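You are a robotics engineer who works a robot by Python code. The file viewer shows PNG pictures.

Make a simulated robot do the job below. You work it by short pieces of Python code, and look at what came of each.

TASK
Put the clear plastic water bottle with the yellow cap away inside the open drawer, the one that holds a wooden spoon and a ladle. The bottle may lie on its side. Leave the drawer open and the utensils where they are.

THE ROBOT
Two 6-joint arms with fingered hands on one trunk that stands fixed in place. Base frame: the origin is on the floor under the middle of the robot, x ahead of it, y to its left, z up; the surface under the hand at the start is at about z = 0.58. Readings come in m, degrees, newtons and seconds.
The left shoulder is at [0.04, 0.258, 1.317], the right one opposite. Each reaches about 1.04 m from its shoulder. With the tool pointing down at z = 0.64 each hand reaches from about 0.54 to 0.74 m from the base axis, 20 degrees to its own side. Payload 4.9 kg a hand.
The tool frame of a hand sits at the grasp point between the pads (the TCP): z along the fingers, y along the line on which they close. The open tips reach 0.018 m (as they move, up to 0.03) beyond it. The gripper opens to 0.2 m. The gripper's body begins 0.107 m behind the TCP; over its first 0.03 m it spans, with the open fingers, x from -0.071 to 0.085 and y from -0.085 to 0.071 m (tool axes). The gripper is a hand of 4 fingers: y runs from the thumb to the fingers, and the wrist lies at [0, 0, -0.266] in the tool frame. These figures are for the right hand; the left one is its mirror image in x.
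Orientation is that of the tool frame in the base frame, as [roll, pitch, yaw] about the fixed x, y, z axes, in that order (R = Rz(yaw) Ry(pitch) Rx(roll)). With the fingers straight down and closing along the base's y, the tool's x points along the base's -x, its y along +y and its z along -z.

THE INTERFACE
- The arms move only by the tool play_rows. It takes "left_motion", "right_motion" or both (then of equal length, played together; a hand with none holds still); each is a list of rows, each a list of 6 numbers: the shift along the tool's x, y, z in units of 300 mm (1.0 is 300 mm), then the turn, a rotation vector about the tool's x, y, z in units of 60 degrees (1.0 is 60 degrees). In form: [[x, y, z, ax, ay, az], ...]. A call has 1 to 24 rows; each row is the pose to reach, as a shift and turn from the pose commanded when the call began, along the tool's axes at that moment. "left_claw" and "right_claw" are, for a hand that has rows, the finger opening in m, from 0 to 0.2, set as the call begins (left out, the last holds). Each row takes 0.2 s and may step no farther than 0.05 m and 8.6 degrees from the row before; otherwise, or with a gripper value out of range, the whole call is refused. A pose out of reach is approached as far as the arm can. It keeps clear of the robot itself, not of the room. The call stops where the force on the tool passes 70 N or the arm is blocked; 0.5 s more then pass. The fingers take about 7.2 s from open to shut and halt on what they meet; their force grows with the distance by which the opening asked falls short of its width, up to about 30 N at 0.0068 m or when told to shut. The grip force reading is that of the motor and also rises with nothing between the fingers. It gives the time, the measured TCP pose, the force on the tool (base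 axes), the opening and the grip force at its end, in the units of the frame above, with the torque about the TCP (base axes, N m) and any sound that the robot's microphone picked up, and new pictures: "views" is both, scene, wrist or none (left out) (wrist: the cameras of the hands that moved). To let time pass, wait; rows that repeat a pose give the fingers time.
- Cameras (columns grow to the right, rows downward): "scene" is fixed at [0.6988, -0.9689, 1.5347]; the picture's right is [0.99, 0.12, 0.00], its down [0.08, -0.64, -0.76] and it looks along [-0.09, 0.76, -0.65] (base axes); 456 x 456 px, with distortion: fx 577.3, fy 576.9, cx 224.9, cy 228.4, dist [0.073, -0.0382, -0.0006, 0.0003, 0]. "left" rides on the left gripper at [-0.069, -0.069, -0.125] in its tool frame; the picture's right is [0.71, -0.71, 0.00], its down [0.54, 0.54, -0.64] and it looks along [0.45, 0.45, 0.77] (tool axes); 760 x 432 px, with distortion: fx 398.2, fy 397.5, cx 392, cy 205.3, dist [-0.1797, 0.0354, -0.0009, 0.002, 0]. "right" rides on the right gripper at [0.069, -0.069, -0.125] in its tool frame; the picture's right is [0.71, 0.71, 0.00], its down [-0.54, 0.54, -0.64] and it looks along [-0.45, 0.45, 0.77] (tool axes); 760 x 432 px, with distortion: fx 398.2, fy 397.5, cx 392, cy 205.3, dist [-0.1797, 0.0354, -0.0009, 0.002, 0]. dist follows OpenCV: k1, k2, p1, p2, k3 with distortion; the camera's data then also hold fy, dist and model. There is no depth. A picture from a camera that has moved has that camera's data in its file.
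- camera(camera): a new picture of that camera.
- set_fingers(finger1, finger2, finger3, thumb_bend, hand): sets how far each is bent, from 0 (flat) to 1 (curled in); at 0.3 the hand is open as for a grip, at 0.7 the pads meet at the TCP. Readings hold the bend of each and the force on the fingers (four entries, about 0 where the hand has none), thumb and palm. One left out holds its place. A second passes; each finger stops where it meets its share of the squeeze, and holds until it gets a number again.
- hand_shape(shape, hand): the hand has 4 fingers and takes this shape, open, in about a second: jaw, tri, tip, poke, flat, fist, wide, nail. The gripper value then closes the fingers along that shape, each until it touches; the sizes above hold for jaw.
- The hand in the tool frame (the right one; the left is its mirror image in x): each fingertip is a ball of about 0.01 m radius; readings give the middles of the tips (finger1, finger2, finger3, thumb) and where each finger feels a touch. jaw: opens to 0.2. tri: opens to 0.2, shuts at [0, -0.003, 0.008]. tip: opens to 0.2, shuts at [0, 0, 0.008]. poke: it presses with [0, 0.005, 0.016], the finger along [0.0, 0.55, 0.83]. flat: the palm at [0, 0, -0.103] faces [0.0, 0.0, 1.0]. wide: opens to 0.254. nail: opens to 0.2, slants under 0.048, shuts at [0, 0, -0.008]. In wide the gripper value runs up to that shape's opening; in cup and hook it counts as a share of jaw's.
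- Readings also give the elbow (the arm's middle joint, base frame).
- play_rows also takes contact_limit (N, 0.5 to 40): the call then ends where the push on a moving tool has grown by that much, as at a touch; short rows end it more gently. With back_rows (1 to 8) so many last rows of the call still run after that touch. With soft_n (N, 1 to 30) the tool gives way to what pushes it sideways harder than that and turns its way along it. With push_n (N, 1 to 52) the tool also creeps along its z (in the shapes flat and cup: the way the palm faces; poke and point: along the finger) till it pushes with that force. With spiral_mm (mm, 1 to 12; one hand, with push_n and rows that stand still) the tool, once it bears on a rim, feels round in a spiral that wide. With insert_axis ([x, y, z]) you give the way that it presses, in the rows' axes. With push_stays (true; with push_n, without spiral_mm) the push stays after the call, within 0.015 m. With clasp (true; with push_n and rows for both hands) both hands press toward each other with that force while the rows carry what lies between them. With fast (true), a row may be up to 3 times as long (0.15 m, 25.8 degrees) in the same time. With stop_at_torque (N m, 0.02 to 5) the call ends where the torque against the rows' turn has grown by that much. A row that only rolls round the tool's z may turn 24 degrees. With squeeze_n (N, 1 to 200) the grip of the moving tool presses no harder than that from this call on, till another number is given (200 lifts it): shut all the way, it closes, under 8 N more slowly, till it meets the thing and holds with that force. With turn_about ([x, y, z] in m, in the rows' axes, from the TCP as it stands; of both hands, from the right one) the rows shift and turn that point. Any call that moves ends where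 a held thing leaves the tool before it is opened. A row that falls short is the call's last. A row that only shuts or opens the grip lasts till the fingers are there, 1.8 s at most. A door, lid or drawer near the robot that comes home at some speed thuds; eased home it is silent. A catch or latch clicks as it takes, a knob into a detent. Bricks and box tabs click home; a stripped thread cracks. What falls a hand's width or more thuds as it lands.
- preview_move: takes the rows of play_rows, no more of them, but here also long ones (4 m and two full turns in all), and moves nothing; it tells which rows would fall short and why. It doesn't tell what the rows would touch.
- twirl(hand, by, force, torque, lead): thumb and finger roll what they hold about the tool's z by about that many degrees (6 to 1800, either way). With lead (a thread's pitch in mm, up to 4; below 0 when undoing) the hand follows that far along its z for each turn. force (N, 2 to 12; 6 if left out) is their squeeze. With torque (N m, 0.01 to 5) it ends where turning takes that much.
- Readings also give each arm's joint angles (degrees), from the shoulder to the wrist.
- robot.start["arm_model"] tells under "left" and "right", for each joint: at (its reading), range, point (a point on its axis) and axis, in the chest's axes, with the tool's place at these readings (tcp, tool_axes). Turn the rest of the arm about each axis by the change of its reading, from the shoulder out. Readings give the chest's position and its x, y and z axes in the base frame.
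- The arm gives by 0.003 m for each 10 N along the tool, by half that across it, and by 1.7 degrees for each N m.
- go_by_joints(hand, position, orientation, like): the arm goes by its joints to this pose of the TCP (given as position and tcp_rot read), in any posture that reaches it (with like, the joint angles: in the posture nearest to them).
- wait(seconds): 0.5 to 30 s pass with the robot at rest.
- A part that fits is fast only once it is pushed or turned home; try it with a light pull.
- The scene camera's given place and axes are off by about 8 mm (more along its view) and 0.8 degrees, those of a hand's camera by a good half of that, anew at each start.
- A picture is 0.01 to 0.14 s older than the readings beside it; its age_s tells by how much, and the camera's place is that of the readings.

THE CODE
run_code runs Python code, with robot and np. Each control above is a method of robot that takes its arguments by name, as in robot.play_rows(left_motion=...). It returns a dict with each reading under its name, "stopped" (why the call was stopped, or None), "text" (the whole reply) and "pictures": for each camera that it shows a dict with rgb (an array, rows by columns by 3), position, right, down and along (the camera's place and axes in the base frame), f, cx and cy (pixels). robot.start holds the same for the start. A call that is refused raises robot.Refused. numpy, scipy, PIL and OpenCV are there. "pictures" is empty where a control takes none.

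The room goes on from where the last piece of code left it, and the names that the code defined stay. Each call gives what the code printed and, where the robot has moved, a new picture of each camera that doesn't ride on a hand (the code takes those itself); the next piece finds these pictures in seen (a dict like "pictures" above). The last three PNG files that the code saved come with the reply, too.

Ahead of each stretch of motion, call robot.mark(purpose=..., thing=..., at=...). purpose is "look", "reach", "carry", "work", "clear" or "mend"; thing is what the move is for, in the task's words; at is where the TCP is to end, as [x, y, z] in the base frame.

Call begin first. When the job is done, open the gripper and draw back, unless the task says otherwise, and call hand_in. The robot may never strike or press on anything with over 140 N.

Request:
begin()

```text
The code runs in /workdir/runs/start0.
time: 0.0
left_position: [0.7372, 0.0365, 1.0545]
left_tcp_rot: [179.9, 0.1, 158.5]
left_contact_force: [0.5, 0.1, -0.1]
left_ft_torque: [0.02, 0.02, 0.01]
left_grip_width: 0.1997
left_finger_force: 0.1
left_shape: jaw
left_bend: [0.3, 0.3, 0.3, 0.3]
left_finger forces: [0.0, 0.0, 0.0, 0.0, 0.0, 0.1]
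left_fingertips: [[-0.1102, -0.0002, 0.008], [0.0006, 0.1093, 0.0083], [0.1102, -0.0004, 0.0085], [-0.0002, -0.1096, 0.0076]]
left_joint angles: [64.0, -19.6, 0.0, 48.2, 51.8, -149.1, 143.5]
left_elbow: [0.3703, 0.1315, 1.192]
right_position: [0.4763, -0.5409, 1.0939]
right_tcp_rot: [-180.0, 0.0, 158.6]
right_contact_force: [-0.1, 0.1, -0.4]
right_ft_torque: [0.03, 0.0, 0.0]
right_grip_width: 0.1998
right_finger_force: 0.0
right_shape: jaw
right_bend: [0.3, 0.3, 0.3, 0.3]
right_finger forces: [0.0, 0.0, 0.0, 0.0, 0.0, 0.0]
right_fingertips: [[0.1092, 0.0001, 0.0079], [0.0001, 0.1092, 0.0074], [-0.1089, 0.0017, 0.0084], [0.0, -0.1099, 0.0079]]
right_joint angles: [-8.2, 110.2, 0.0, 104.8, 134.8, -91.9, -26.9]
right_elbow: [0.0924, -0.6104, 1.4411]
chest position: [0.0013, -0.0004, 1.3163]
chest axes: [[1.0, 0.0, 0.0], [0.0, 1.0, 0.0], [0.0, 0.0, 1.0]]
at 0 s; pictures: scene
```

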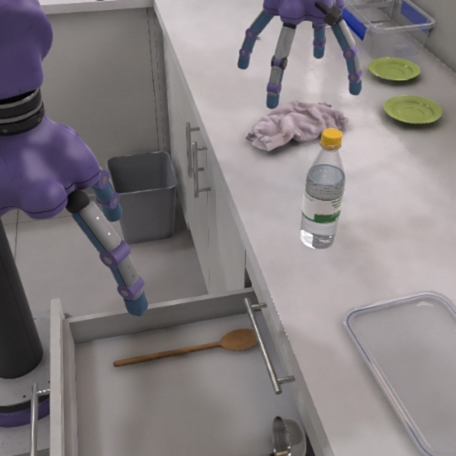

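```python
from PIL import Image
import json
print(robot.start.keys())
print(robot.start['arm_model'])
P={}
for c in ['scene','left','right']:
    r=robot.camera(camera=c)
    p=r['pictures'][c]; P[c]=p
    print(c,{k:v for k,v in p.items() if k!='rgb'})
    im=Image.fromarray(p['rgb']); im=im.resize((im.width*2,im.height*2),Image.LANCZOS); im.save(c+'0.png')
```

```text
dict_keys(['stopped', 'text', 'time', 'left_position', 'left_tcp_rot', 'left_contact_force', 'left_ft_torque', 'left_grip_width', 'left_finger_force', 'left_shape', 'left_bend', 'left_finger forces', 'left_fingertips', 'left_joint angles', 'left_elbow', 'right_position', 'right_tcp_rot', 'right_contact_force', 'right_ft_torque', 'right_grip_width', 'right_finger_force', 'right_shape', 'right_bend', 'right_finger forces', 'right_fingertips', 'right_joint angles', 'right_elbow', 'chest position', 'chest axes', 'pictures', 'arm_model'])
{'left': {'at': [64.01, -19.56, 0.0, 48.16, 51.78, -149.06, 143.54], 'range': [[-66.0, 170.0], [-23.0, 147.0], [0.0, 0.0], [2.0, 144.0], [-164.0, 164.0], [-164.0, 164.0], [-172.0, 172.0]], 'point': [[0.04, 0.1816, 0.0], [0.04, 0.2581, 0.0], [0.1348, 0.2206, -0.0462], [0.3704, 0.1332, -0.1246], [0.495, 0.0966, -0.1042], [0.7362, 0.0361, 0.0025], [0.7363, 0.0362, -0.0525]], 'axis': [[0.0, -1.0, 0.0], [0.4382, 0.0, 0.8989], [0.0, 0.0, 0.0], [-0.3009, -0.9423, 0.1467], [-0.8915, 0.2233, -0.3943], [-0.8376, -0.2234, 0.4986], [-0.0017, -0.0008, 1.0]], 'slides': [False, False, False, False, False, False, False], 'tcp': [0.7366, 0.0364, -0.2632], 'tool_axes': [[-0.9302, 0.3672, -0.0013], [0.3672, 0.9302, 0.0013], [0.0017, 0.0008, -1.0]]}, 'right': {'at': [-8.24, 110.17, 0.0, 104.84, 134.83, -91.85, -26.89], 'range': [[-66.0, 170.0], [-23.0, 147.0], [0.0, 0.0], [2.0, 144.0], [-164.0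, 164.0], [-164.0, 164.0], [-172.0, 172.0]], 'point': [[0.04, -0.1817, 0.0], [0.04, -0.2581, 0.0], [0.0455, -0.3632, 0.0382], [0.0909, -0.6084, 0.1227], [0.2209, -0.6075, 0.1035], [0.4763, -0.5425, 0.0424], [0.4763, -0.5425, -0.0126]], 'axis': [[0.0, -1.0, 0.0], [-0.9897, 0.0, 0.1433], [0.0, 0.0, 0.0], [0.1345, 0.3449, 0.929], [0.944, 0.2404, -0.2259], [0.575, -0.6475, -0.5001], [0.0, -0.0001, -1.0]], 'slides': [False, False, False, False, False, False, False], 'tcp': [0.4763, -0.5425, -0.2233], 'tool_axes': [[-0.9305, 0.3664, -0.0001], [0.3664, 0.9305, -0.0001], [0.0, -0.0001, -1.0]]}}
scene {'position': array([ 0.6988, -0.9689,  1.5347]), 'right': array([0.993 , 0.1182, 0.    ]), 'down': array([ 0.0766, -0.6441, -0.7611]), 'along': array([-0.0899,  0.7558, -0.6486]), 'f': 577.3, 'cx': 224.9, 'cy': 228.4, 'fy': 576.9, 'dist': array([ 0.073 , -0.0382, -0.0006,  0.0003,  0.    ]), 'model': 'radial', 'age_s': 0.105}
left {'position': array([ 0.777 , -0.0555,  1.1795]), 'right': array([-9.173e-01, -3.982e-01, -8.000e-04]), 'down': array([-0.3056,  0.7027,  0.6426]), 'along': array([-0.2553,  0.5897, -0.7663]), 'f': 398.2, 'cx': 392.0, 'cy': 205.3, 'fy': 397.5, 'dist': array([-0.1797,  0.0354, -0.0009,  0.002 ,  0.    ]), 'model': 'radial', 'age_s': 0.117}
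right {'position': array([ 0.3864, -0.583 ,  1.2203]), 'right': array([-0.3988,  0.917 , -0.0012]), 'down': array([0.7024, 0.3063, 0.6425]), 'along': array([ 0.5895,  0.2554, -0.7663]), 'f': 398.2, 'cx': 392.0, 'cy': 205.3, 'fy': 397.5, 'dist': array([-0.1797,  0.0354, -0.0009,  0.002 ,  0.    ]), 'model': 'radial', 'age_s': 0.107}
at 0 s; pictures: scene0.png, left0.png, right0.png
```

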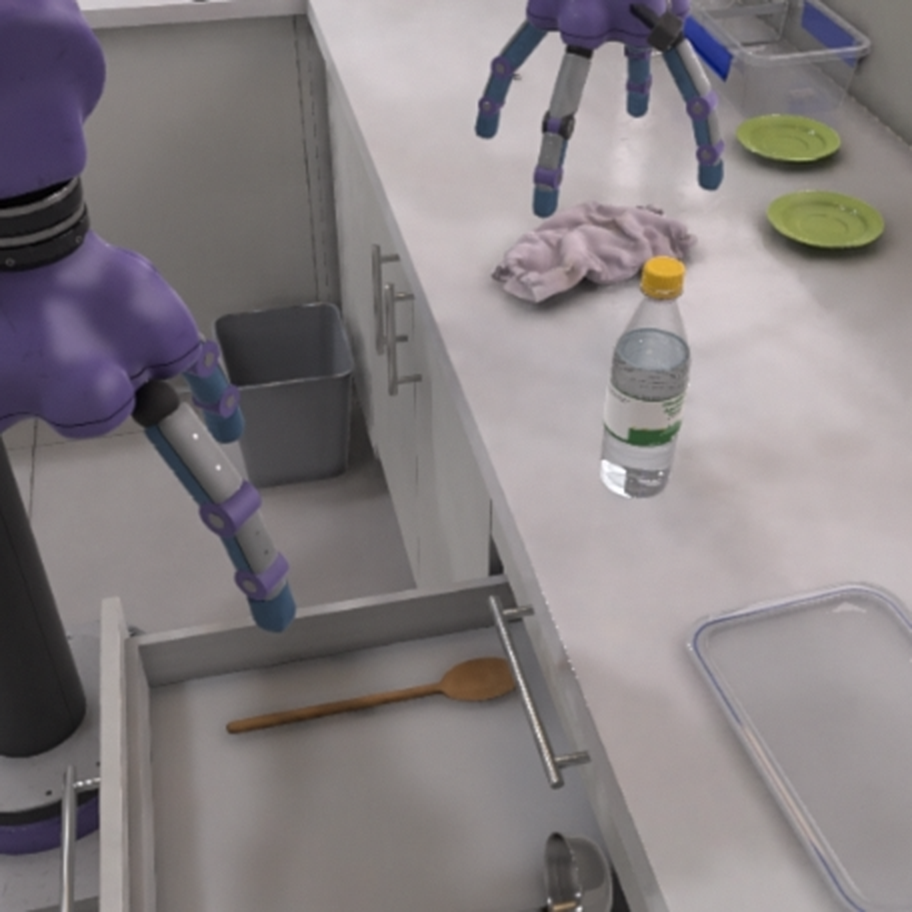

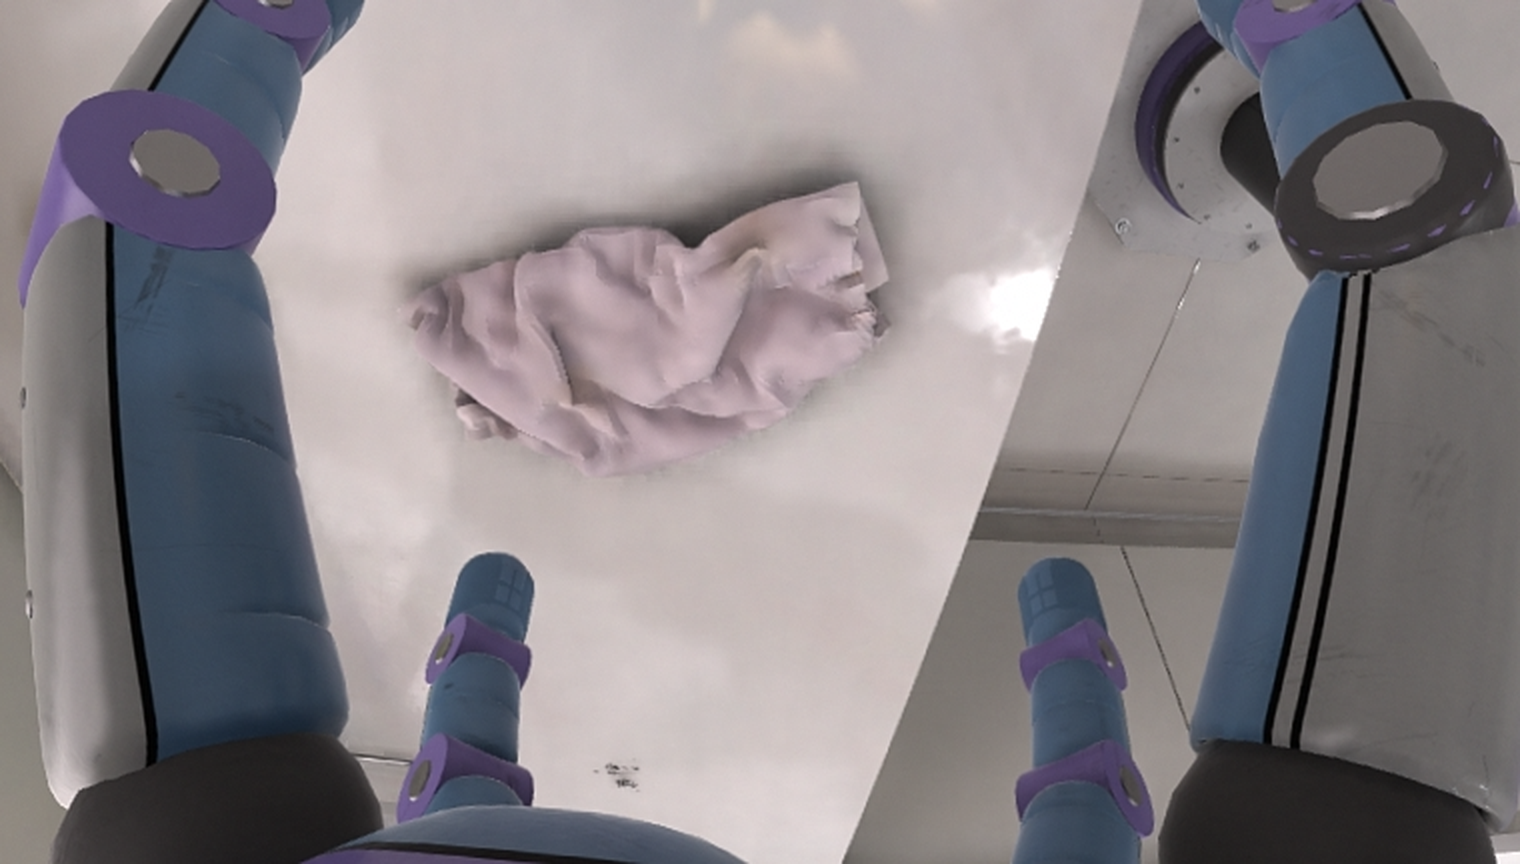

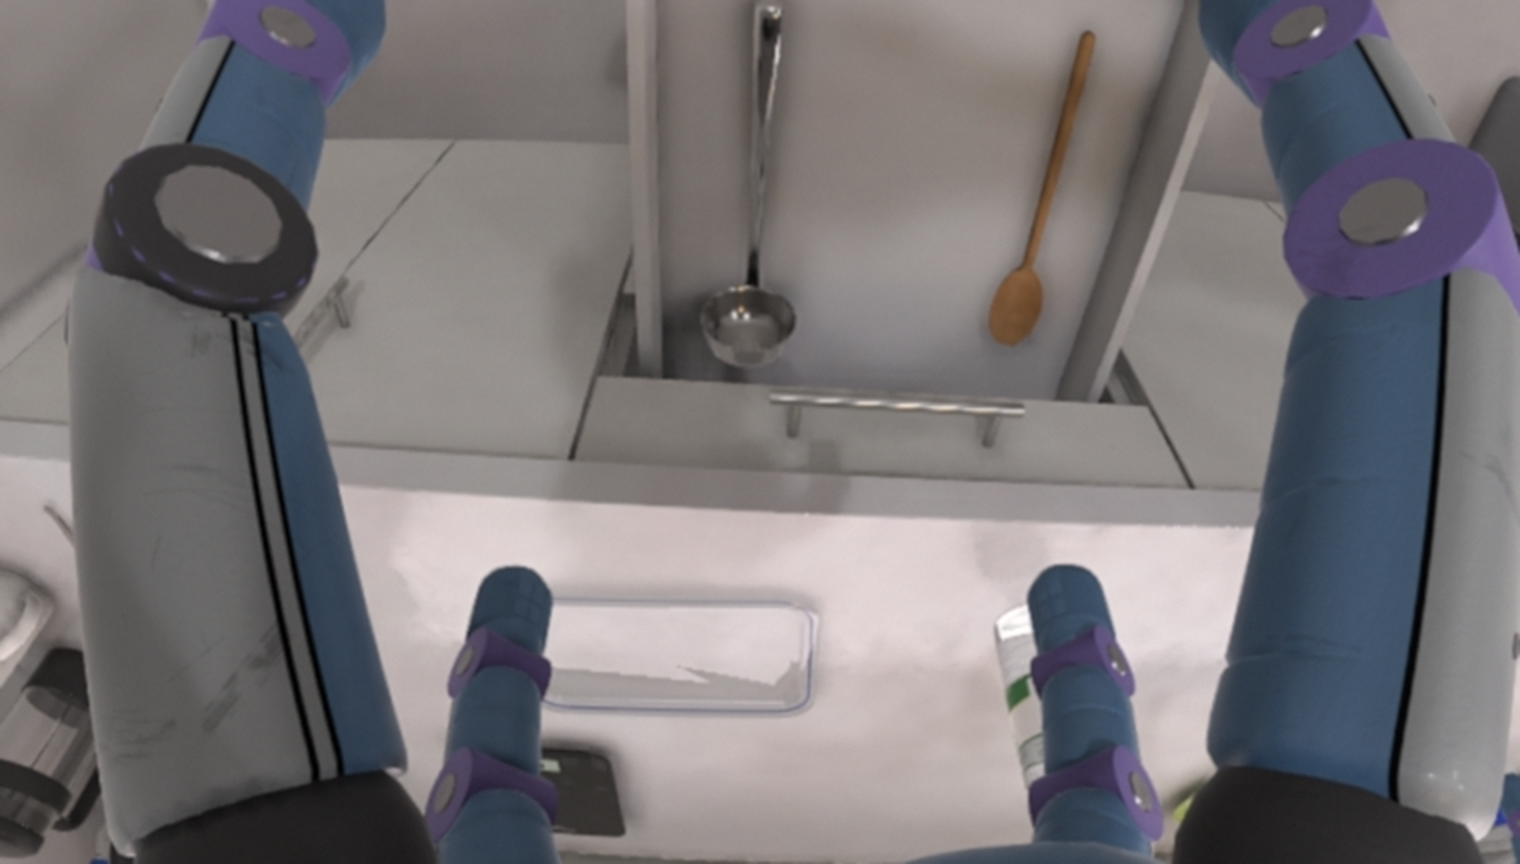

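```python
import cv2
from scipy.spatial.transform import Rotation as Rot
np.set_printoptions(precision=4,suppress=True)
def KK(p): return np.array([[p['f'],0,p['cx']],[0,p['fy'],p['cy']],[0,0,1]])
def RC(p): return np.array([p['right'],p['down'],p['along']]).T
def ray(p,u,v,s=2):
    uv=np.array([[[(u+.5)/s-.5,(v+.5)/s-.5]]],float)
    n=cv2.undistortPointsIter(uv,KK(p),np.array(p['dist']),None,None,(3,100,1e-9))[0,0]
    d=RC(p)@np.array([n[0],n[1],1]); return np.array(p['position']),d/np.linalg.norm(d)
def tri(*rs):
    A=0;b=0
    for o,d in rs:
        M=np.eye(3)-np.outer(d,d);A=A+M;b=b+M@o
    x=np.linalg.solve(A,b)
    return x,[round(float(np.linalg.norm(np.cross(x-o,d))),4) for o,d in rs]
def onz(p,u,v,z,s=2):
    o,d=ray(p,u,v,s); return o+d*(z-o[2])/d[2]
def proj(p,X,s=2):
    X=np.atleast_2d(X).astype(float); c=(X-p['position'])@RC(p)
    uv=cv2.projectPoints(c,np.zeros(3),np.zeros(3),KK(p),np.array(p['dist']))[0][:,0]
    return (uv+.5)*s-.5
S,R_,L=P['scene'],P['right'],P['left']
for n,a,b in [('spoon end',(230,728),(1088,35)),('spoon bowl',(480,679),(1016,305)),('h far',(493,598),(1024,411)),('h near',(556,783),(770,399)),('bottle base',(634,478),(1020,625)),('lid corner',(697,630),(812,607)),('post far',(530,610),(988,443)),('post near',(586,757),(793,435))]:
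    print(n,tri(ray(S,*a),ray(R_,*b)))
for n,a,b in [('cloth',(535,302),(858,183)),('cloth2',(697,243),(408,315)),('cl3',(494,272),(886,328))]:
    print(n,tri(ray(S,*a),ray(L,*b)))
for n,t in enumerate(robot.start['left_fingertips']):
    Rl=Rot.from_euler('xyz',robot.start['left_tcp_rot'],degrees=True).as_matrix()
    X=Rl@np.array(t)+robot.start['left_position']; print('L',n,X,proj(S,X),proj(L,X))
for n,t in enumerate(robot.start['right_fingertips']):
    Rl=Rot.from_euler('xyz',robot.start['right_tcp_rot'],degrees=True).as_matrix()
    X=Rl@np.array(t)+robot.start['right_position']; print('R',n,X,proj(S,X),proj(R_,X))
im=Image.fromarray(S['rgb']).crop((270,110,380,260)).resize((880,1200),Image.BICUBIC); im.save('b.png')
```

```text
spoon end (array([ 0.4212, -0.3387,  0.648 ]), [0.0043, 0.0043])
spoon bowl (array([ 0.6427, -0.2528,  0.639 ]), [0.0001, 0.0001])
h far (array([ 0.6542, -0.2765,  0.7815]), [0.0002, 0.0002])
h near (array([ 0.7191, -0.4516,  0.7772]), [0.0024, 0.0024])
bottle base (array([ 0.7661, -0.2264,  0.8859]), [0.0033, 0.0033])
lid corner (array([ 0.8136, -0.3761,  0.8753]), [0.0001, 0.0001])
post far (array([ 0.6878, -0.2884,  0.7857]), [0.0014, 0.0014])
post near (array([ 0.7414, -0.4248,  0.7789]), [0.0041, 0.0041])
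cloth (array([0.6792, 0.0629, 0.8661]), [0.0147, 0.0147])
cloth2 (array([0.846 , 0.1781, 0.8913]), [0.0118, 0.0118])
cl3 (array([0.6285, 0.1336, 0.8533]), [0.0147, 0.0147])
L 0 [ 0.8397 -0.0041  1.0467] [[736.4863 187.8244]] [[316.9461  -0.2894]]
L 1 [0.7767 0.1384 1.0464] [[661.8481 116.6146]] [[511.3857 591.4333]]
L 2 [0.6345 0.0765 1.0458] [[512.6837 137.9788]] [[1063.3846  590.1689]]
L 3 [ 0.6972 -0.0655  1.0467] [[572.398  213.1366]] [[1254.1734   -1.0128]]
R 0 [ 0.3747 -0.501   1.086 ] [[-11.0668 483.6203]] [[1265.7135   -4.7259]]
R 1 [ 0.5161 -0.4392  1.0865] [[255.9522 434.3078]] [[1071.9423  586.3432]]
R 2 [ 0.5783 -0.5791  1.0855] [[307.6858 615.2868]] [[526.3375 586.1445]]
R 3 [ 0.4362 -0.6432  1.086 ] [[-12.9369 689.6734]] [[335.7353  -7.6533]]
at 0 s; pictures: b.png
```

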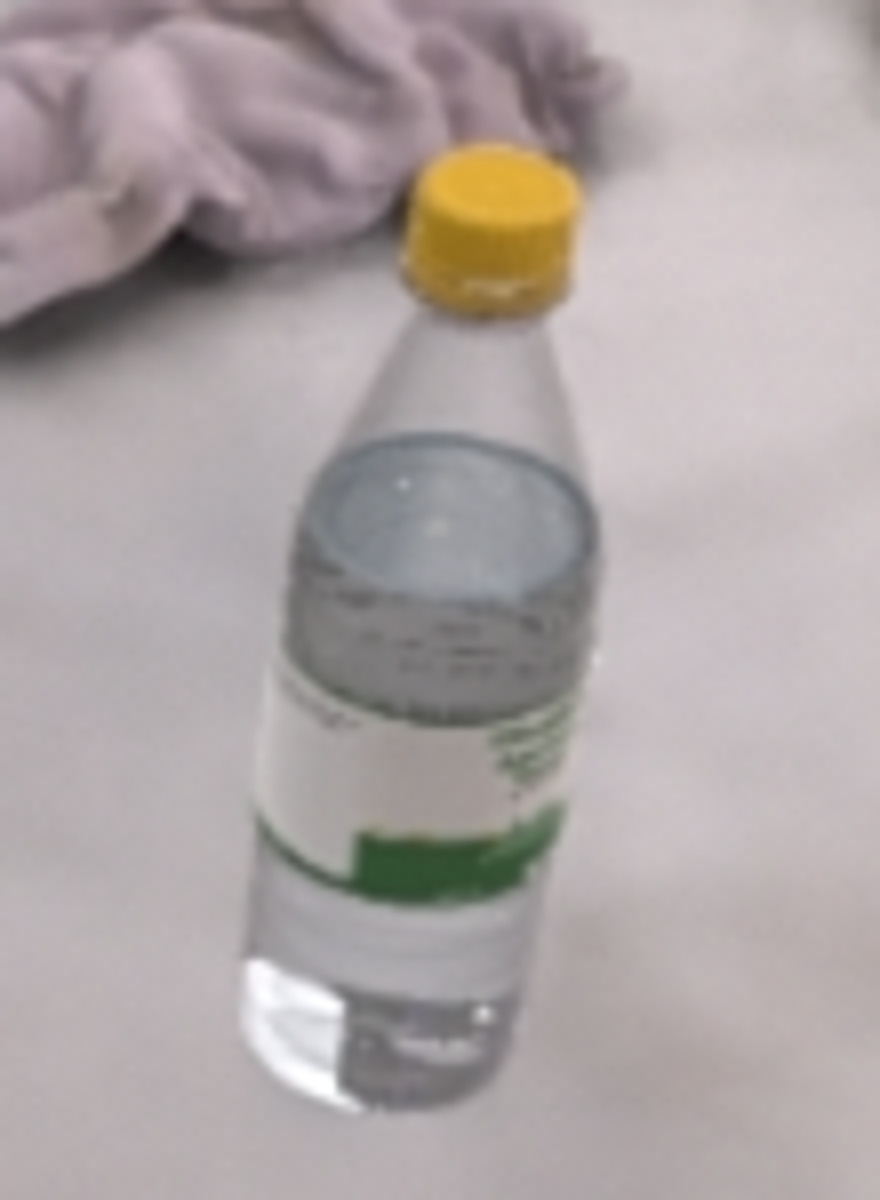

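```python
from PIL import ImageDraw
def avg(c,n=6):
    ps=[robot.camera(camera=c)['pictures'][c] for i in range(n)]
    p=dict(ps[0]); p['rgb']=np.mean([q['rgb'] for q in ps],0).round().astype(np.uint8); return p
S=avg('scene');R_=avg('right');L=avg('left')
def tiles(p,cs,name,w=16,k=10,cols=3):
    rows=(len(cs)+cols-1)//cols
    out=Image.new('RGB',(cols*(2*w*k+6),rows*(2*w*k+6)),'white')
    for i,(u,v) in enumerate(cs):
        u=int(round(u/2));v=int(round(v/2))
        t=Image.fromarray(p['rgb']).crop((u-w,v-w,u+w,v+w)).resize((2*w*k,2*w*k),Image.BICUBIC)
        d=ImageDraw.Draw(t)
        for j in range(-w,w+1):
            if (u+j)%5==0: d.line([((j+w)*k,0),((j+w)*k,6)],fill='red'); d.text(((j+w)*k-8,8),str(2*(u+j)),fill='red')
            if (v+j)%5==0: d.line([(0,(j+w)*k),(6,(j+w)*k)],fill='red'); d.text((8,(j+w)*k-5),str(2*(v+j)),fill='red')
        for a in range(-w,w+1):
            for b in range(-w,w+1):
                if (u+a)%5==0 and (v+b)%5==0: d.ellipse([(a+w)*k-1,(b+w)*k-1,(a+w)*k+1,(b+w)*k+1],fill='red')
        out.paste(t,((i%cols)*(2*w*k+6),(i//cols)*(2*w*k+6)))
    out.save(name)
tiles(S,[(710,178),(637,105),(487,126),(545,203),(225,425),(273,611)],'t.png',k=12)
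Image.fromarray(S['rgb']).resize((1368,1368),Image.BICUBIC).save('s.png')
```

```text
at 0 s; pictures: t.png, s.png
```

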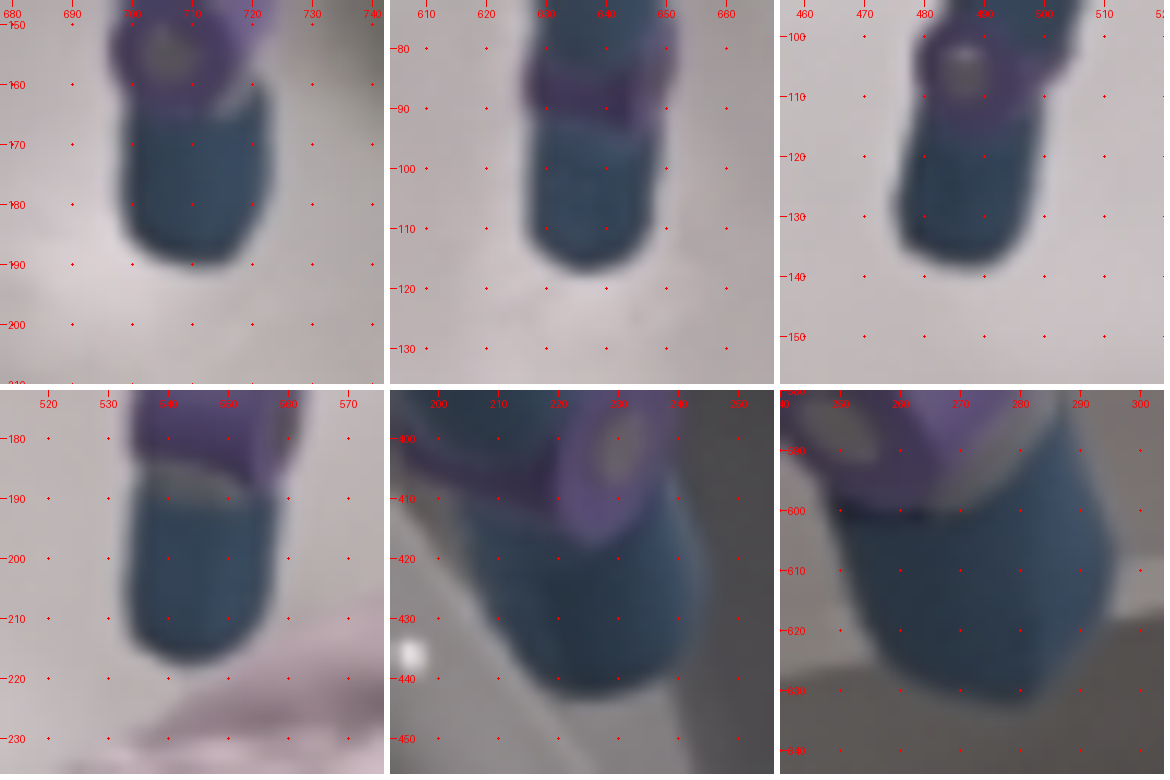

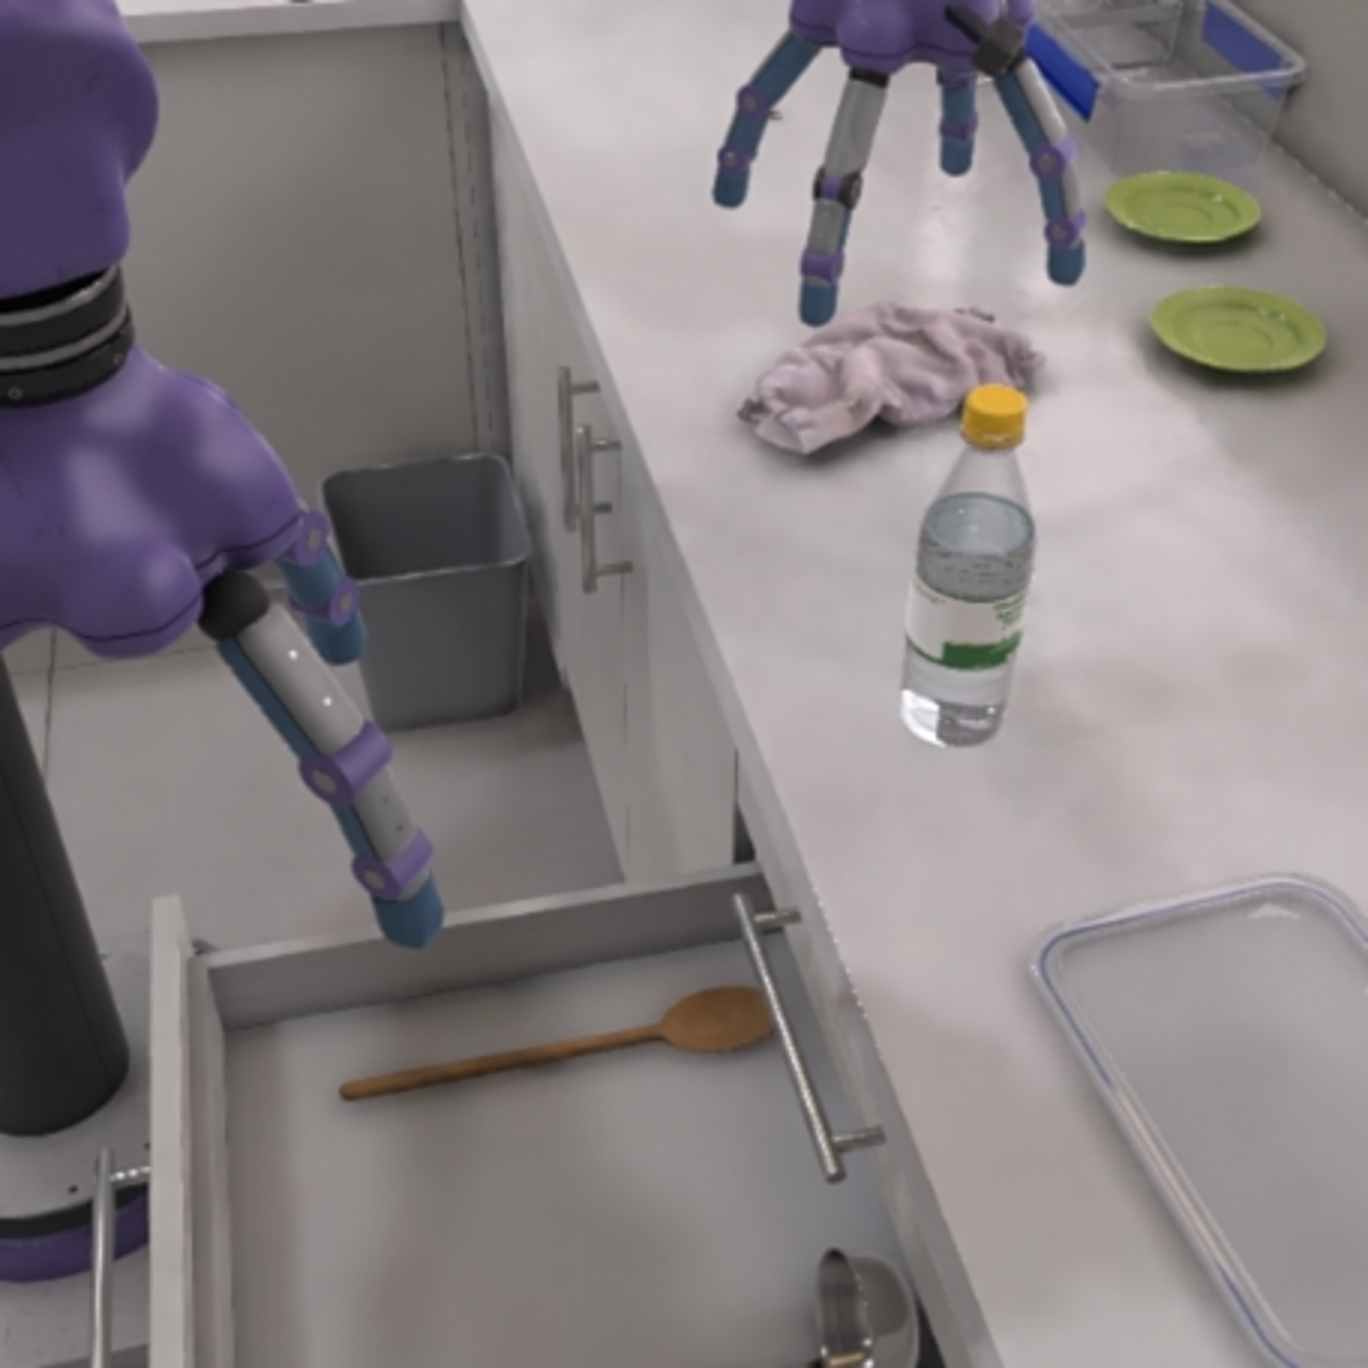

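```python
tiles(S,[(230,728),(445,686),(493,598),(556,783),(530,610),(586,757),(535,296),(690,243),(500,272)],'t.png',k=10)
tiles(R_,[(1088,35),(1028,266),(1020,411),(775,399),(988,440),(793,432),(1015,625),(1065,590),(513,590)],'t2.png',w=24,k=8)
tiles(L,[(858,183),(408,315),(886,328),(495,580),(1058,585),(1050,280)],'t3.png',w=24,k=8)
```

```text
at 0 s; pictures: t.png, t2.png, t3.png
```

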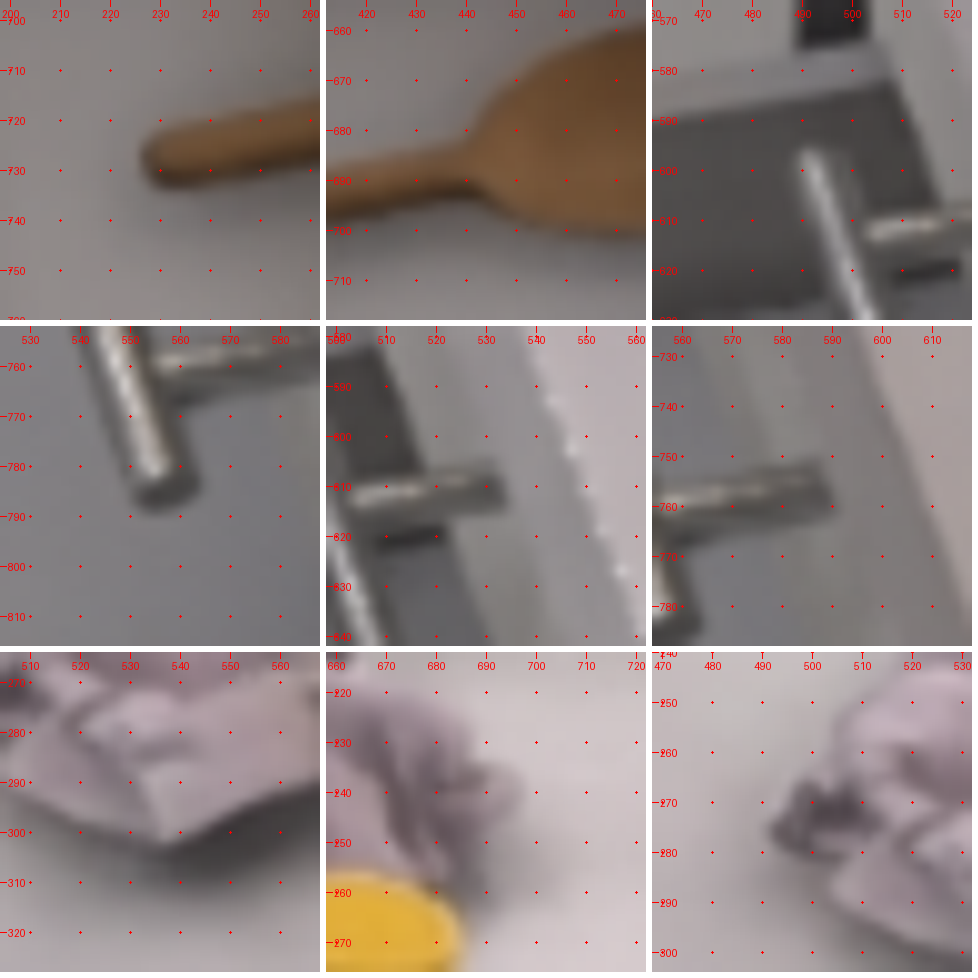

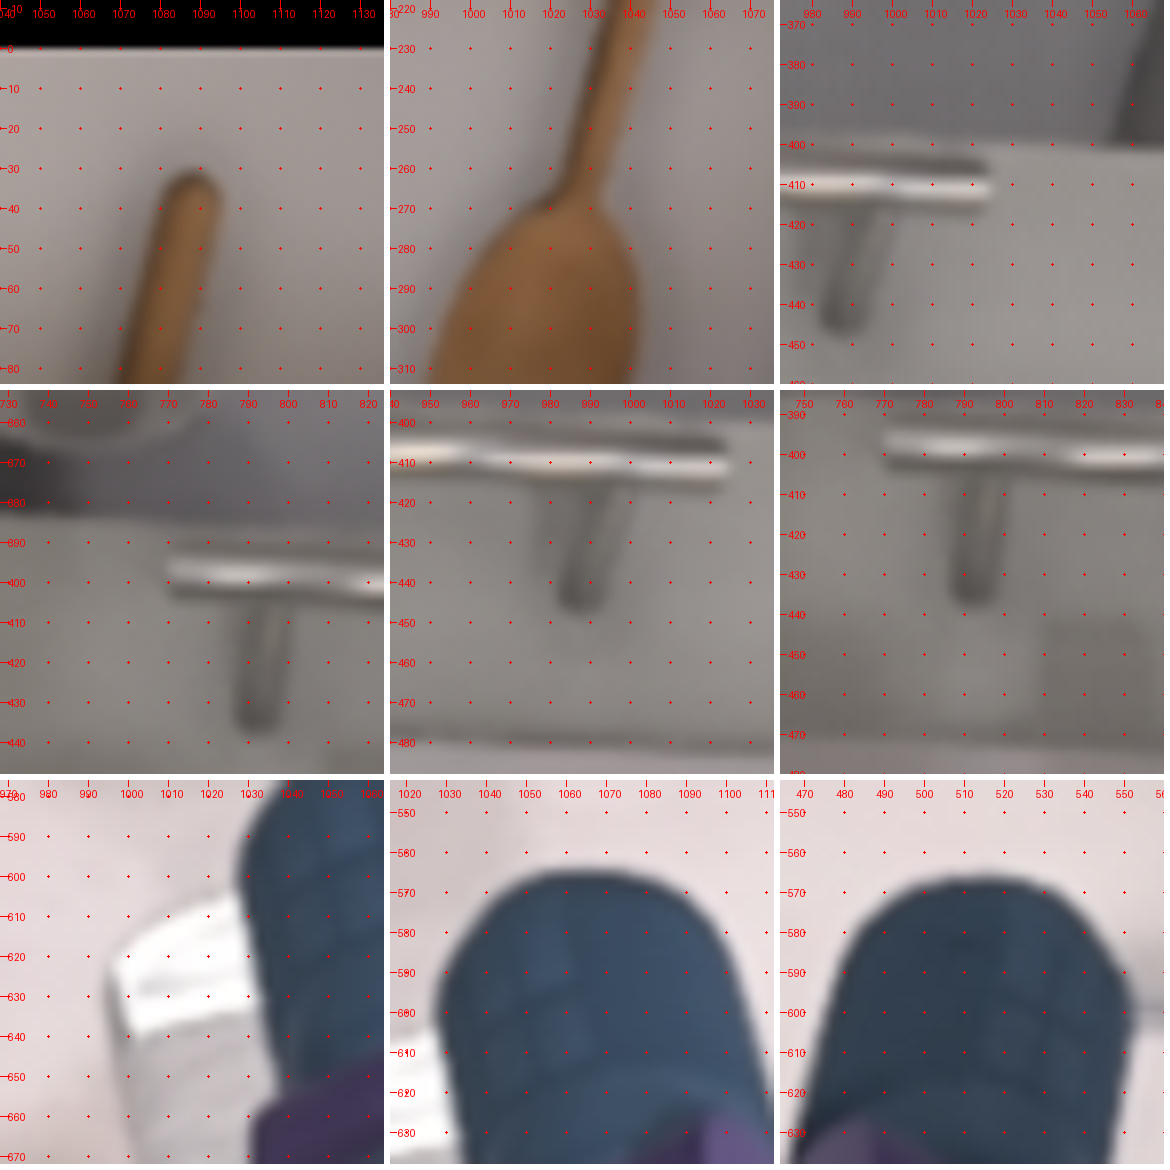

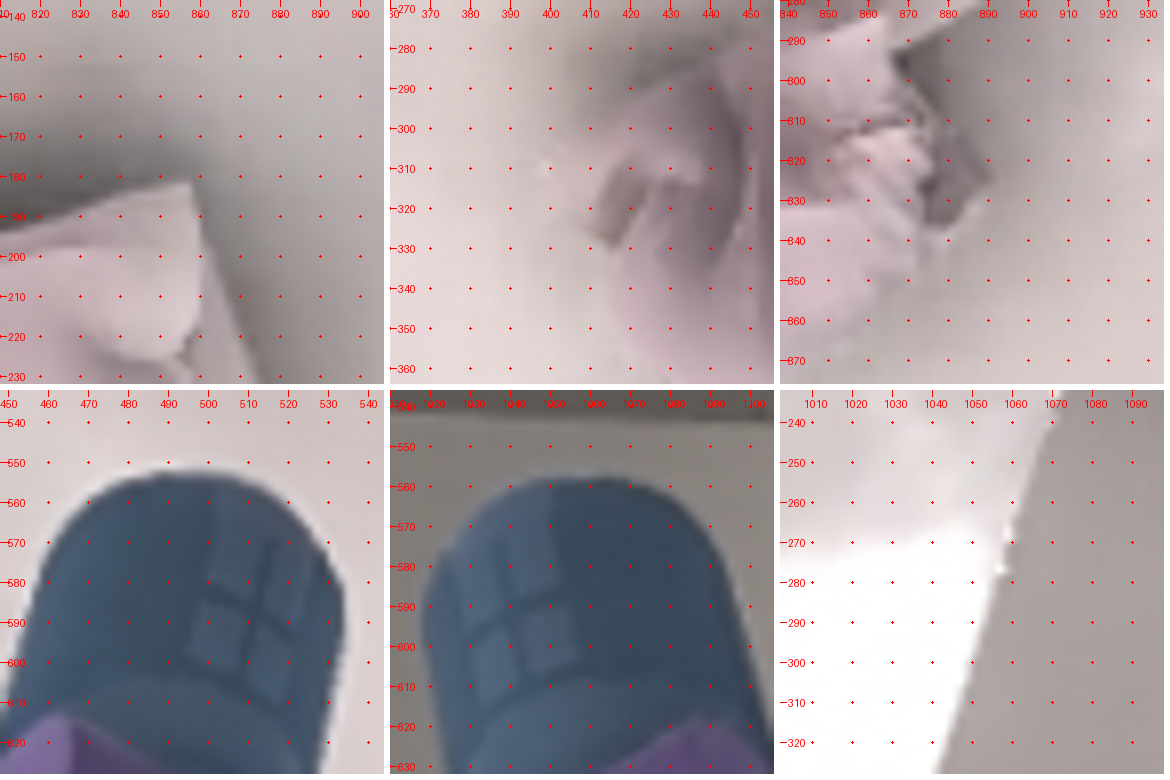

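```python
from scipy.optimize import least_squares
st=robot.start
def tipw(h,i): return Rot.from_euler('xyz',st[h+'_tcp_rot'],degrees=True).apply(st[h+'_fingertips'][i])+st[h+'_position']
def adj(p,x):
    q=dict(p); Rr=Rot.from_rotvec(x[3:6]).as_matrix()
    q['position']=p['position']+x[:3]
    for k in ['right','down','along']: q[k]=Rr@p[k]
    return q
known=[(0,tipw('left',0),(710,178.5),1.5),(0,tipw('left',1),(637,107),1.5),(0,tipw('left',2),(486.5,128),1.5),(0,tipw('left',3),(544.5,205.5),1.5),(0,tipw('right',1),(226,426),2.5),(0,tipw('right',2),(273.5,612),3),
(1,tipw('right',1),(1066,602),6),(1,tipw('right',2),(515,603),6),(2,tipw('left',1),(497,590),6),(2,tipw('left',2),(1056,594),6)]
feat={'spoon end':[(0,(230,727)),(1,(1087.5,36))],'spoon neck':[(0,(441,688)),(1,(1027,267))],'hfar':[(0,(493.5,600)),(1,(1023.5,410))],'hnear':[(0,(557,783.5)),(1,(770,397))],
'pfar':[(0,(532,609.5)),(1,(987,443))],'pnear':[(0,(588,756)),(1,(791.5,433))],'cl1':[(0,(537,302)),(2,(857.5,181))],'cl2':[(0,(696,239)),(2,(402,313))],'cl3':[(0,(492,276)),(2,(890,324))]}
names=list(feat)
edge=[(0,(547,602)),(0,(557,627)),(0,(597,725)),(0,(616,778)),(2,(1070,240)),(2,(1043,320)),(1,(808,515)),(1,(1200,528)),(1,(400,491))]
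def res(x):
    cams=[adj(S,x[0:6]),adj(R_,x[6:12]),adj(L,x[12:18])]
    r=list(x[0:3]/.007)+list(x[3:6]/.011)+list(x[6:9]/.003)+list(x[9:12]/.006)+list(x[12:15]/.003)+list(x[15:18]/.006)
    for c,X,uv,s in known: r+=list((proj(cams[c],X)[0]-uv)/s)
    X=x[21:].reshape(-1,3); th,ue,zc=x[18:21]; U=np.array([np.cos(th),np.sin(th),0])
    for n,Xi in zip(names,X):
        for c,uv in feat[n]: r+=list((proj(cams[c],Xi)[0]-uv)/(3 if n in('cl2','cl3') else 1.3))
    D=dict(zip(names,X))
    for a,b in [('hfar','hnear'),('pfar','pnear')]: r+=[(D[a]-D[b])[2]/.0005,(D[a]-D[b])@U/.0005]
    r+=[(D['hfar']-D['pfar'])[2]/.0005]
    for c,uv in edge: r.append((onz(cams[c],*uv,zc)@U-ue)/.002)
    return np.array(r)
x0=np.r_[np.zeros(18),.375,.57,.88,np.ravel([tri(*[ray([S,R_,L][c],*uv) for c,uv in feat[n]])[0] for n in names])]
sol=least_squares(res,x0,x_scale=.01); x=sol.x
print(sol.cost,x[:18].reshape(3,6),np.degrees(x[18]),x[19:21]); print(res(x).round(1))
Sc,Rc,Lc=adj(S,x[0:6]),adj(R_,x[6:12]),adj(L,x[12:18]); xb=x.copy()
th=x[18]; K=Rot.from_euler('z',th).as_matrix(); zc=x[20]
for n,X in zip(names,x[21:].reshape(-1,3)): print(n,X,X@K)
```

```text
10.741842368046983 [[ 0.0103  0.0024  0.0023 -0.009  -0.0053 -0.0115]
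 [-0.0014  0.0016 -0.004   0.0025  0.0024 -0.0018]
 [-0.0022 -0.0001 -0.001  -0.0004 -0.0004  0.0029]] 19.341091283505076 [0.5674 0.8493]
[ 1.5  0.3  0.3 -0.8 -0.5 -1.  -0.5  0.5 -1.3  0.4  0.4 -0.3 -0.7 -0.
 -0.3 -0.1 -0.1  0.5 -0.2  0.2 -0.4  0.1  0.4  0.5  0.9 -0.7 -0.4  0.9
  0.4 -0.8  0.2 -0.4  0.2 -0.4  0.6  0.4 -0.  -0.2 -0.   0.   0.   0.
 -0.2  0.4  0.2  0.3 -1.3 -0.6 -0.7  1.1 -0.4  0.3  0.1  0.6  0.9  0.1
  0.4 -1.   0.8 -0.3  0.  -0.9 -0.2 -0.1 -0.1 -0.1  0.2 -0.   0.1  0.
  0.1  0.   0.   0.   0.1 -0.  -0.2  0.1 -0.5  0.   0.1  0.4 -0.3 -0.3
  0.2 -0.  -0.  -0. ]
spoon end [ 0.4255 -0.3082  0.591 ] [ 0.2994 -0.4317  0.591 ]
spoon neck [ 0.6246 -0.2333  0.5824] [ 0.5121 -0.427   0.5824]
hfar [ 0.674  -0.2511  0.7432] [ 0.5528 -0.4602  0.7432]
hnear [ 0.7398 -0.4387  0.7432] [ 0.5528 -0.659   0.7432]
pfar [ 0.7123 -0.2597  0.7434] [ 0.5861 -0.4809  0.7434]
pnear [ 0.7649 -0.4098  0.7435] [ 0.586  -0.64    0.7435]
cl1 [0.6929 0.0567 0.8672] [ 0.6726 -0.176   0.8672]
cl2 [0.864  0.1988 0.8699] [ 0.8811 -0.0986  0.8699]
cl3 [0.6414 0.1216 0.8545] [ 0.6454 -0.0977  0.8545]
at 0 s; pictures: none, as the robot has not moved
```

```python
def k(X): return np.array(X)@K
def w(X): return K@np.array(X)
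print('floor corner',k(onz(Sc,150,686,.578)),'floor far',k(onz(Sc,490,627,.578)))
print('R floor left',k(onz(Rc,1057,398,.578)),k(onz(Rc,1160,90,.578)))
for z in (.64,.65,.66,.67):
    print(z,'wall top in',k(onz(Sc,140,645,z)),k(onz(Sc,500,583,z)),k(onz(Rc,1088,398,z)),k(onz(Rc,1205,70,z)),'right wall',k(onz(Rc,660,375,z)),k(onz(Rc,656,10,z)))
for z in (.68,.70,.72):
    print(z,'front top',k(onz(Sc,103,598,z)),k(onz(Sc,120,597,z)),k(onz(Sc,128,905,z)))
print('ladle',k(onz(Rc,748,322,.61)),k(onz(Rc,795,322,.61)),k(onz(Rc,768,8,.60)),k(onz(Rc,768,8,.64)))
print('spoon',k(onz(Rc,990,320,.585)),k(onz(Rc,1010,345,.585)))
# bottle
def bp(a,b): return (2*(270+a/8)-.5,2*(110+b/8)-.5)
o,d=ray(Sc,*bp(375,1113)); front=o+d*(zc-o[2])/d[2]; print('front',front)
for a,b,h in [((240,1000),(524,1025),.015),((262,740),(578,770),.09),((296,520),(600,545),.14),((413,190),(582,200),.21)]:
    pa=onz(Sc,*bp(*a),zc+h);pb=onz(Sc,*bp(*b),zc+h);print(h,(pa+pb)/2,np.linalg.norm(pa-pb))
for h in (.19,.2,.21,.22,.23): print(h,onz(Sc,*bp(498,186),zc+h))
for u,v in [(996,625),(1000,668),(1010,705),(1026,780)]:
    o,d=ray(Rc,u,v); n=np.array([-d[1],d[0]]);n/=np.linalg.norm(n); print(n,n@o[:2],n@(np.array([.802,-.19])-o[:2]))
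```

```text
floor corner [ 0.2239 -0.3523  0.578 ] floor far [ 0.5831 -0.3555  0.578 ]
R floor left [ 0.6654 -0.3523  0.578 ] [ 0.3369 -0.3529  0.578 ]
0.64 wall top in [ 0.2241 -0.3501  0.64  ] [ 0.5936 -0.3507  0.64  ] [ 0.6152 -0.3529  0.64  ] [ 0.3007 -0.3536  0.64  ] right wall [ 0.6163 -0.7572  0.64  ] [ 0.2978 -0.7549  0.64  ]
0.65 wall top in [ 0.2255 -0.359   0.65  ] [ 0.5908 -0.3595  0.65  ] [ 0.6075 -0.3585  0.65  ] [ 0.2984 -0.3592  0.65  ] right wall [ 0.6086 -0.7558  0.65  ] [ 0.2956 -0.7535  0.65  ]
0.66 wall top in [ 0.2269 -0.3679  0.66  ] [ 0.5881 -0.3684  0.66  ] [ 0.5998 -0.3641  0.66  ] [ 0.2962 -0.3648  0.66  ] right wall [ 0.6008 -0.7544  0.66  ] [ 0.2934 -0.7522  0.66  ]
0.67 wall top in [ 0.2283 -0.3767  0.67  ] [ 0.5854 -0.3773  0.67  ] [ 0.592  -0.3697  0.67  ] [ 0.2939 -0.3704  0.67  ] right wall [ 0.5931 -0.753   0.67  ] [ 0.2912 -0.7508  0.67  ]
0.68 front top [ 0.1963 -0.3167  0.68  ] [ 0.2124 -0.3192  0.68  ] [ 0.214  -0.6464  0.68  ]
0.7 front top [ 0.1999 -0.3361  0.7   ] [ 0.2156 -0.3385  0.7   ] [ 0.2171 -0.658   0.7   ]
0.72 front top [ 0.2034 -0.3554  0.72  ] [ 0.2188 -0.3578  0.72  ] [ 0.2203 -0.6697  0.72  ]
ladle [ 0.5731 -0.6795  0.61  ] [ 0.5702 -0.6369  0.61  ] [ 0.301 -0.678  0.6  ] [ 0.2925 -0.6779  0.64  ]
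spoon [ 0.5704 -0.4497  0.585 ] [ 0.5976 -0.423   0.585 ]
front [ 0.7919 -0.2149  0.8493]
0.015 [ 0.7918 -0.1986  0.8643] 0.06141687337207632
0.09 [ 0.7914 -0.2026  0.9393] 0.0647464463989559
0.14 [ 0.7914 -0.1934  0.9893] 0.060507620919744064
0.21 [ 0.7929 -0.1791  1.0593] 0.03227806848987821
0.19 [ 0.7966 -0.1427  1.0393]
0.2 [ 0.7949 -0.1592  1.0493]
0.21 [ 0.7931 -0.1758  1.0593]
0.22 [ 0.7914 -0.1924  1.0693]
0.23 [ 0.7896 -0.2089  1.0793]
[-0.6583  0.7528] -0.6910668070064145 0.020087873855623564
[-0.6527  0.7576] -0.6917363920748033 0.024321169826906037
[-0.6548  0.7558] -0.6914904869290722 0.02273856234332485
[-0.6551  0.7555] -0.6914523600063549 0.02249618177755053
at 0 s; pictures: none, as the robot has not moved
```

```python
from scipy.spatial.transform import Slerp
am=st['arm_model']['right']; chest=np.array(st['chest position'])
def fk(q,full=False):
    Rm=np.eye(3);t=np.zeros(3);pts=[]
    for i in range(7):
        a=np.array(am['axis'][i]);p=np.array(am['point'][i]);pts.append(Rm@p+t+chest)
        if np.linalg.norm(a)<.1: continue
        Ri=Rot.from_rotvec(a/np.linalg.norm(a)*np.radians(q[i]-am['at'][i])).as_matrix()
        t=t+Rm@(p-Ri@p);Rm=Rm@Ri
    P_=Rm@np.array(am['tcp'])+t+chest;R0=Rm@np.array(am['tool_axes']).T
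    return (P_,R0,pts) if full else (P_,R0)
idx=[0,1,3,4,5,6]
def ik(p,Rt,q0):
    def f(y):
        q=np.zeros(7);q[idx]=y;a,b=fk(q);return np.r_[(a-p),.3*Rot.from_matrix(b@Rt.T).as_rotvec()]
    s=least_squares(f,np.array(q0)[idx]);q=np.zeros(7);q[idx]=s.x;return q,np.linalg.norm(s.fun)
q0=np.array(st['right_joint angles']);p0=np.array(st['right_position']);R0=Rot.from_euler('xyz',st['right_tcp_rot'],degrees=True).as_matrix()
def mk(z,cam):
    z=np.array(z,float);z/=np.linalg.norm(z);c=np.array(cam,float);c-=z*(c@z);c/=np.linalg.norm(c);e=np.cross(z,c)
    return np.array([(c+e)/2**.5,(e-c)/2**.5,z]).T
B=np.array([.7917,-.188,zc]);Z=np.array([0,0,1.]);U=K[:,0];V=K[:,1]
def track(q,pa,Ra,pb,Rb,n=10):
    sl=Slerp([0,1],Rot.from_matrix([Ra,Rb]));out=[];em=0
    for t in np.linspace(0,1,n+1)[1:]:
        q,e=ik(pa+(pb-pa)*t,sl(t).as_matrix(),q);out.append(q);em=max(em,e)
    return np.array(out),em
np.set_printoptions(precision=3,suppress=True,linewidth=160)
for yaw in (0,19.3,40,60):
  a=np.array([np.cos(np.radians(yaw)),np.sin(np.radians(yaw)),0]);l=np.cross(Z,a)
  for nm,c,cd in [('left',l,V),('right',-l,-V),('top',Z,U)]:
    Rg=mk(a,c);pg=B+Z*.088-a*.01;Rd=mk(-Z,cd);pd=w([.37,-.555,.62])
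    Q1,e1=track(q0,p0,R0,pg-.1*a,Rg);Q2,e2=track(Q1[-1],pg-.1*a,Rg,pg,Rg,2);Q3,e3=track(Q2[-1],pg,Rg,pd+Z*.25,Rd);Q4,e4=track(Q3[-1],pd+Z*.25,Rd,pd,Rd,3)
    Q=np.vstack([Q1,Q2,Q3,Q4])
    print(yaw,nm,round(max(e1,e2,e3,e4),4),'grasp',Q2[-1].round(),'place',Q4[-1].round(),'\n    min',Q.min(0).round(),'max',Q.max(0).round(),'elbow',fk(Q2[-1],True)[2][3])
```

```text
0 left 0.0171 grasp [-84. 189.   0.  85. 161.  95.  16.] place [ -94.  165.    0.   70.  359.   19. -178.] 
    min [ -94.   90.    0.   70.   97.  -88. -178.] max [ -1. 193.   0. 121. 359. 114.  23.] elbow [ 0.411 -0.198  1.322]
0 right 0.0 grasp [-84. 189.   0.  85.  38. -95.  73.] place [-94. 165.   0.  70.  -1.  19.   2.] 
    min [ -94.  111.    0.   70.  -84. -114.  -25.] max [ -9. 193.   0. 132. 121.  30.  88.] elbow [ 0.411 -0.198  1.322]
0 top 0.0 grasp [-84. 189.   0.  85.  38. -95. -17.] place [-94. 165.   0.  70.  -1.  19. -88.] 
    min [ -94.  128.    0.   70.  -84. -114.  -88.] max [-18. 206.   0. 124. 126.  30.  17.] elbow [ 0.411 -0.198  1.322]
19.3 left 0.0 grasp [  9.   3.   0.  83.  92. -23. -32.] place [ 12.  15.   0.  70.  45. -99.  51.] 
    min [ -10.    3.    0.   70.   45. -152.  -32.] max [ 15. 108.   0. 110. 137. -21.  94.] elbow [ 0.133 -0.276  0.953]
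19.3 right 0.0 grasp [-85. 177.   0.  83.   6. -94.  78.] place [-94. 165.   0.  70.  -1.  19.   2.] 
    min [ -94.  101.    0.   70.  -42. -110.  -25.] max [ -5. 177.   0. 131. 119.  30.  79.] elbow [ 0.416 -0.276  1.319]
19.3 top 0.0 grasp [-85. 177.   0.  83.   6. -94. -12.] place [-94. 165.   0.  70.  -1.  19. -88.] 
    min [ -94.  124.    0.   70.  -42. -115.  -88.] max [-15. 185.   0. 130. 122.  30.  28.] elbow [ 0.416 -0.275  1.319]
40 left 0.0 grasp [-88. 169.   0.  70. 334. -91. -91.] place [-94. 165.   0.  70. 188. -19.  11.] 
    min [ -94.  113.    0.   70.  142.  -99. -108.] max [-13. 169.   0. 105. 334.  -8.  44.] elbow [ 0.408 -0.333  1.296]
40 right 0.0125 grasp [  18.   11.    0.   70.  116.  -51. -213.] place [  12.   15.    0.   70.   45.  -99. -129.] 
    min [ -20.   11.    0.   70.   45. -152. -214.] max [ 18.  96.   0. 125. 126. -30. -25.] elbow [ 0.185 -0.333  0.978]
40 top 0.0 grasp [-88. 169.   0.  70. 334. -91.  -1.] place [-94. 165.   0.  70. 188. -19. 101.] 
    min [-94. 125.   0.  68. 153. -99. -36.] max [-24. 169.   0. 105. 334.  -8. 134.] elbow [ 0.408 -0.333  1.296]
60 left 0.0 grasp [-98. 166.   0.  44. 314. -98. -68.] place [-94. 165.   0.  70. 188. -19.  11.] 
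    min [ -98.  118.    0.   44.  147. -107.  -85.] max [-17. 166.   0. 102. 314. -16.  44.] elbow [ 0.394 -0.35   1.231]
60 right 0.0211 grasp [ -98.  166.    0.   44.   74.   98. -128.] place [-94. 165.   0.  70.  -1.  19.   2.] 
    min [ -98.   90.    0.   44.  -42. -100. -135.] max [  3. 166.   0. 117. 118. 107.  29.] elbow [ 0.394 -0.35   1.231]
60 top 0.0 grasp [-98. 166.   0.  44. 314. -98.  22.] place [-94. 165.   0.  70. 188. -19. 101.] 
    min [ -98.  128.    0.   39.  153. -123.  -37.] max [-26. 166.   0. 102. 314. -16. 134.] elbow [ 0.394 -0.35   1.231]
at 0 s; pictures: none, as the robot has not moved
```

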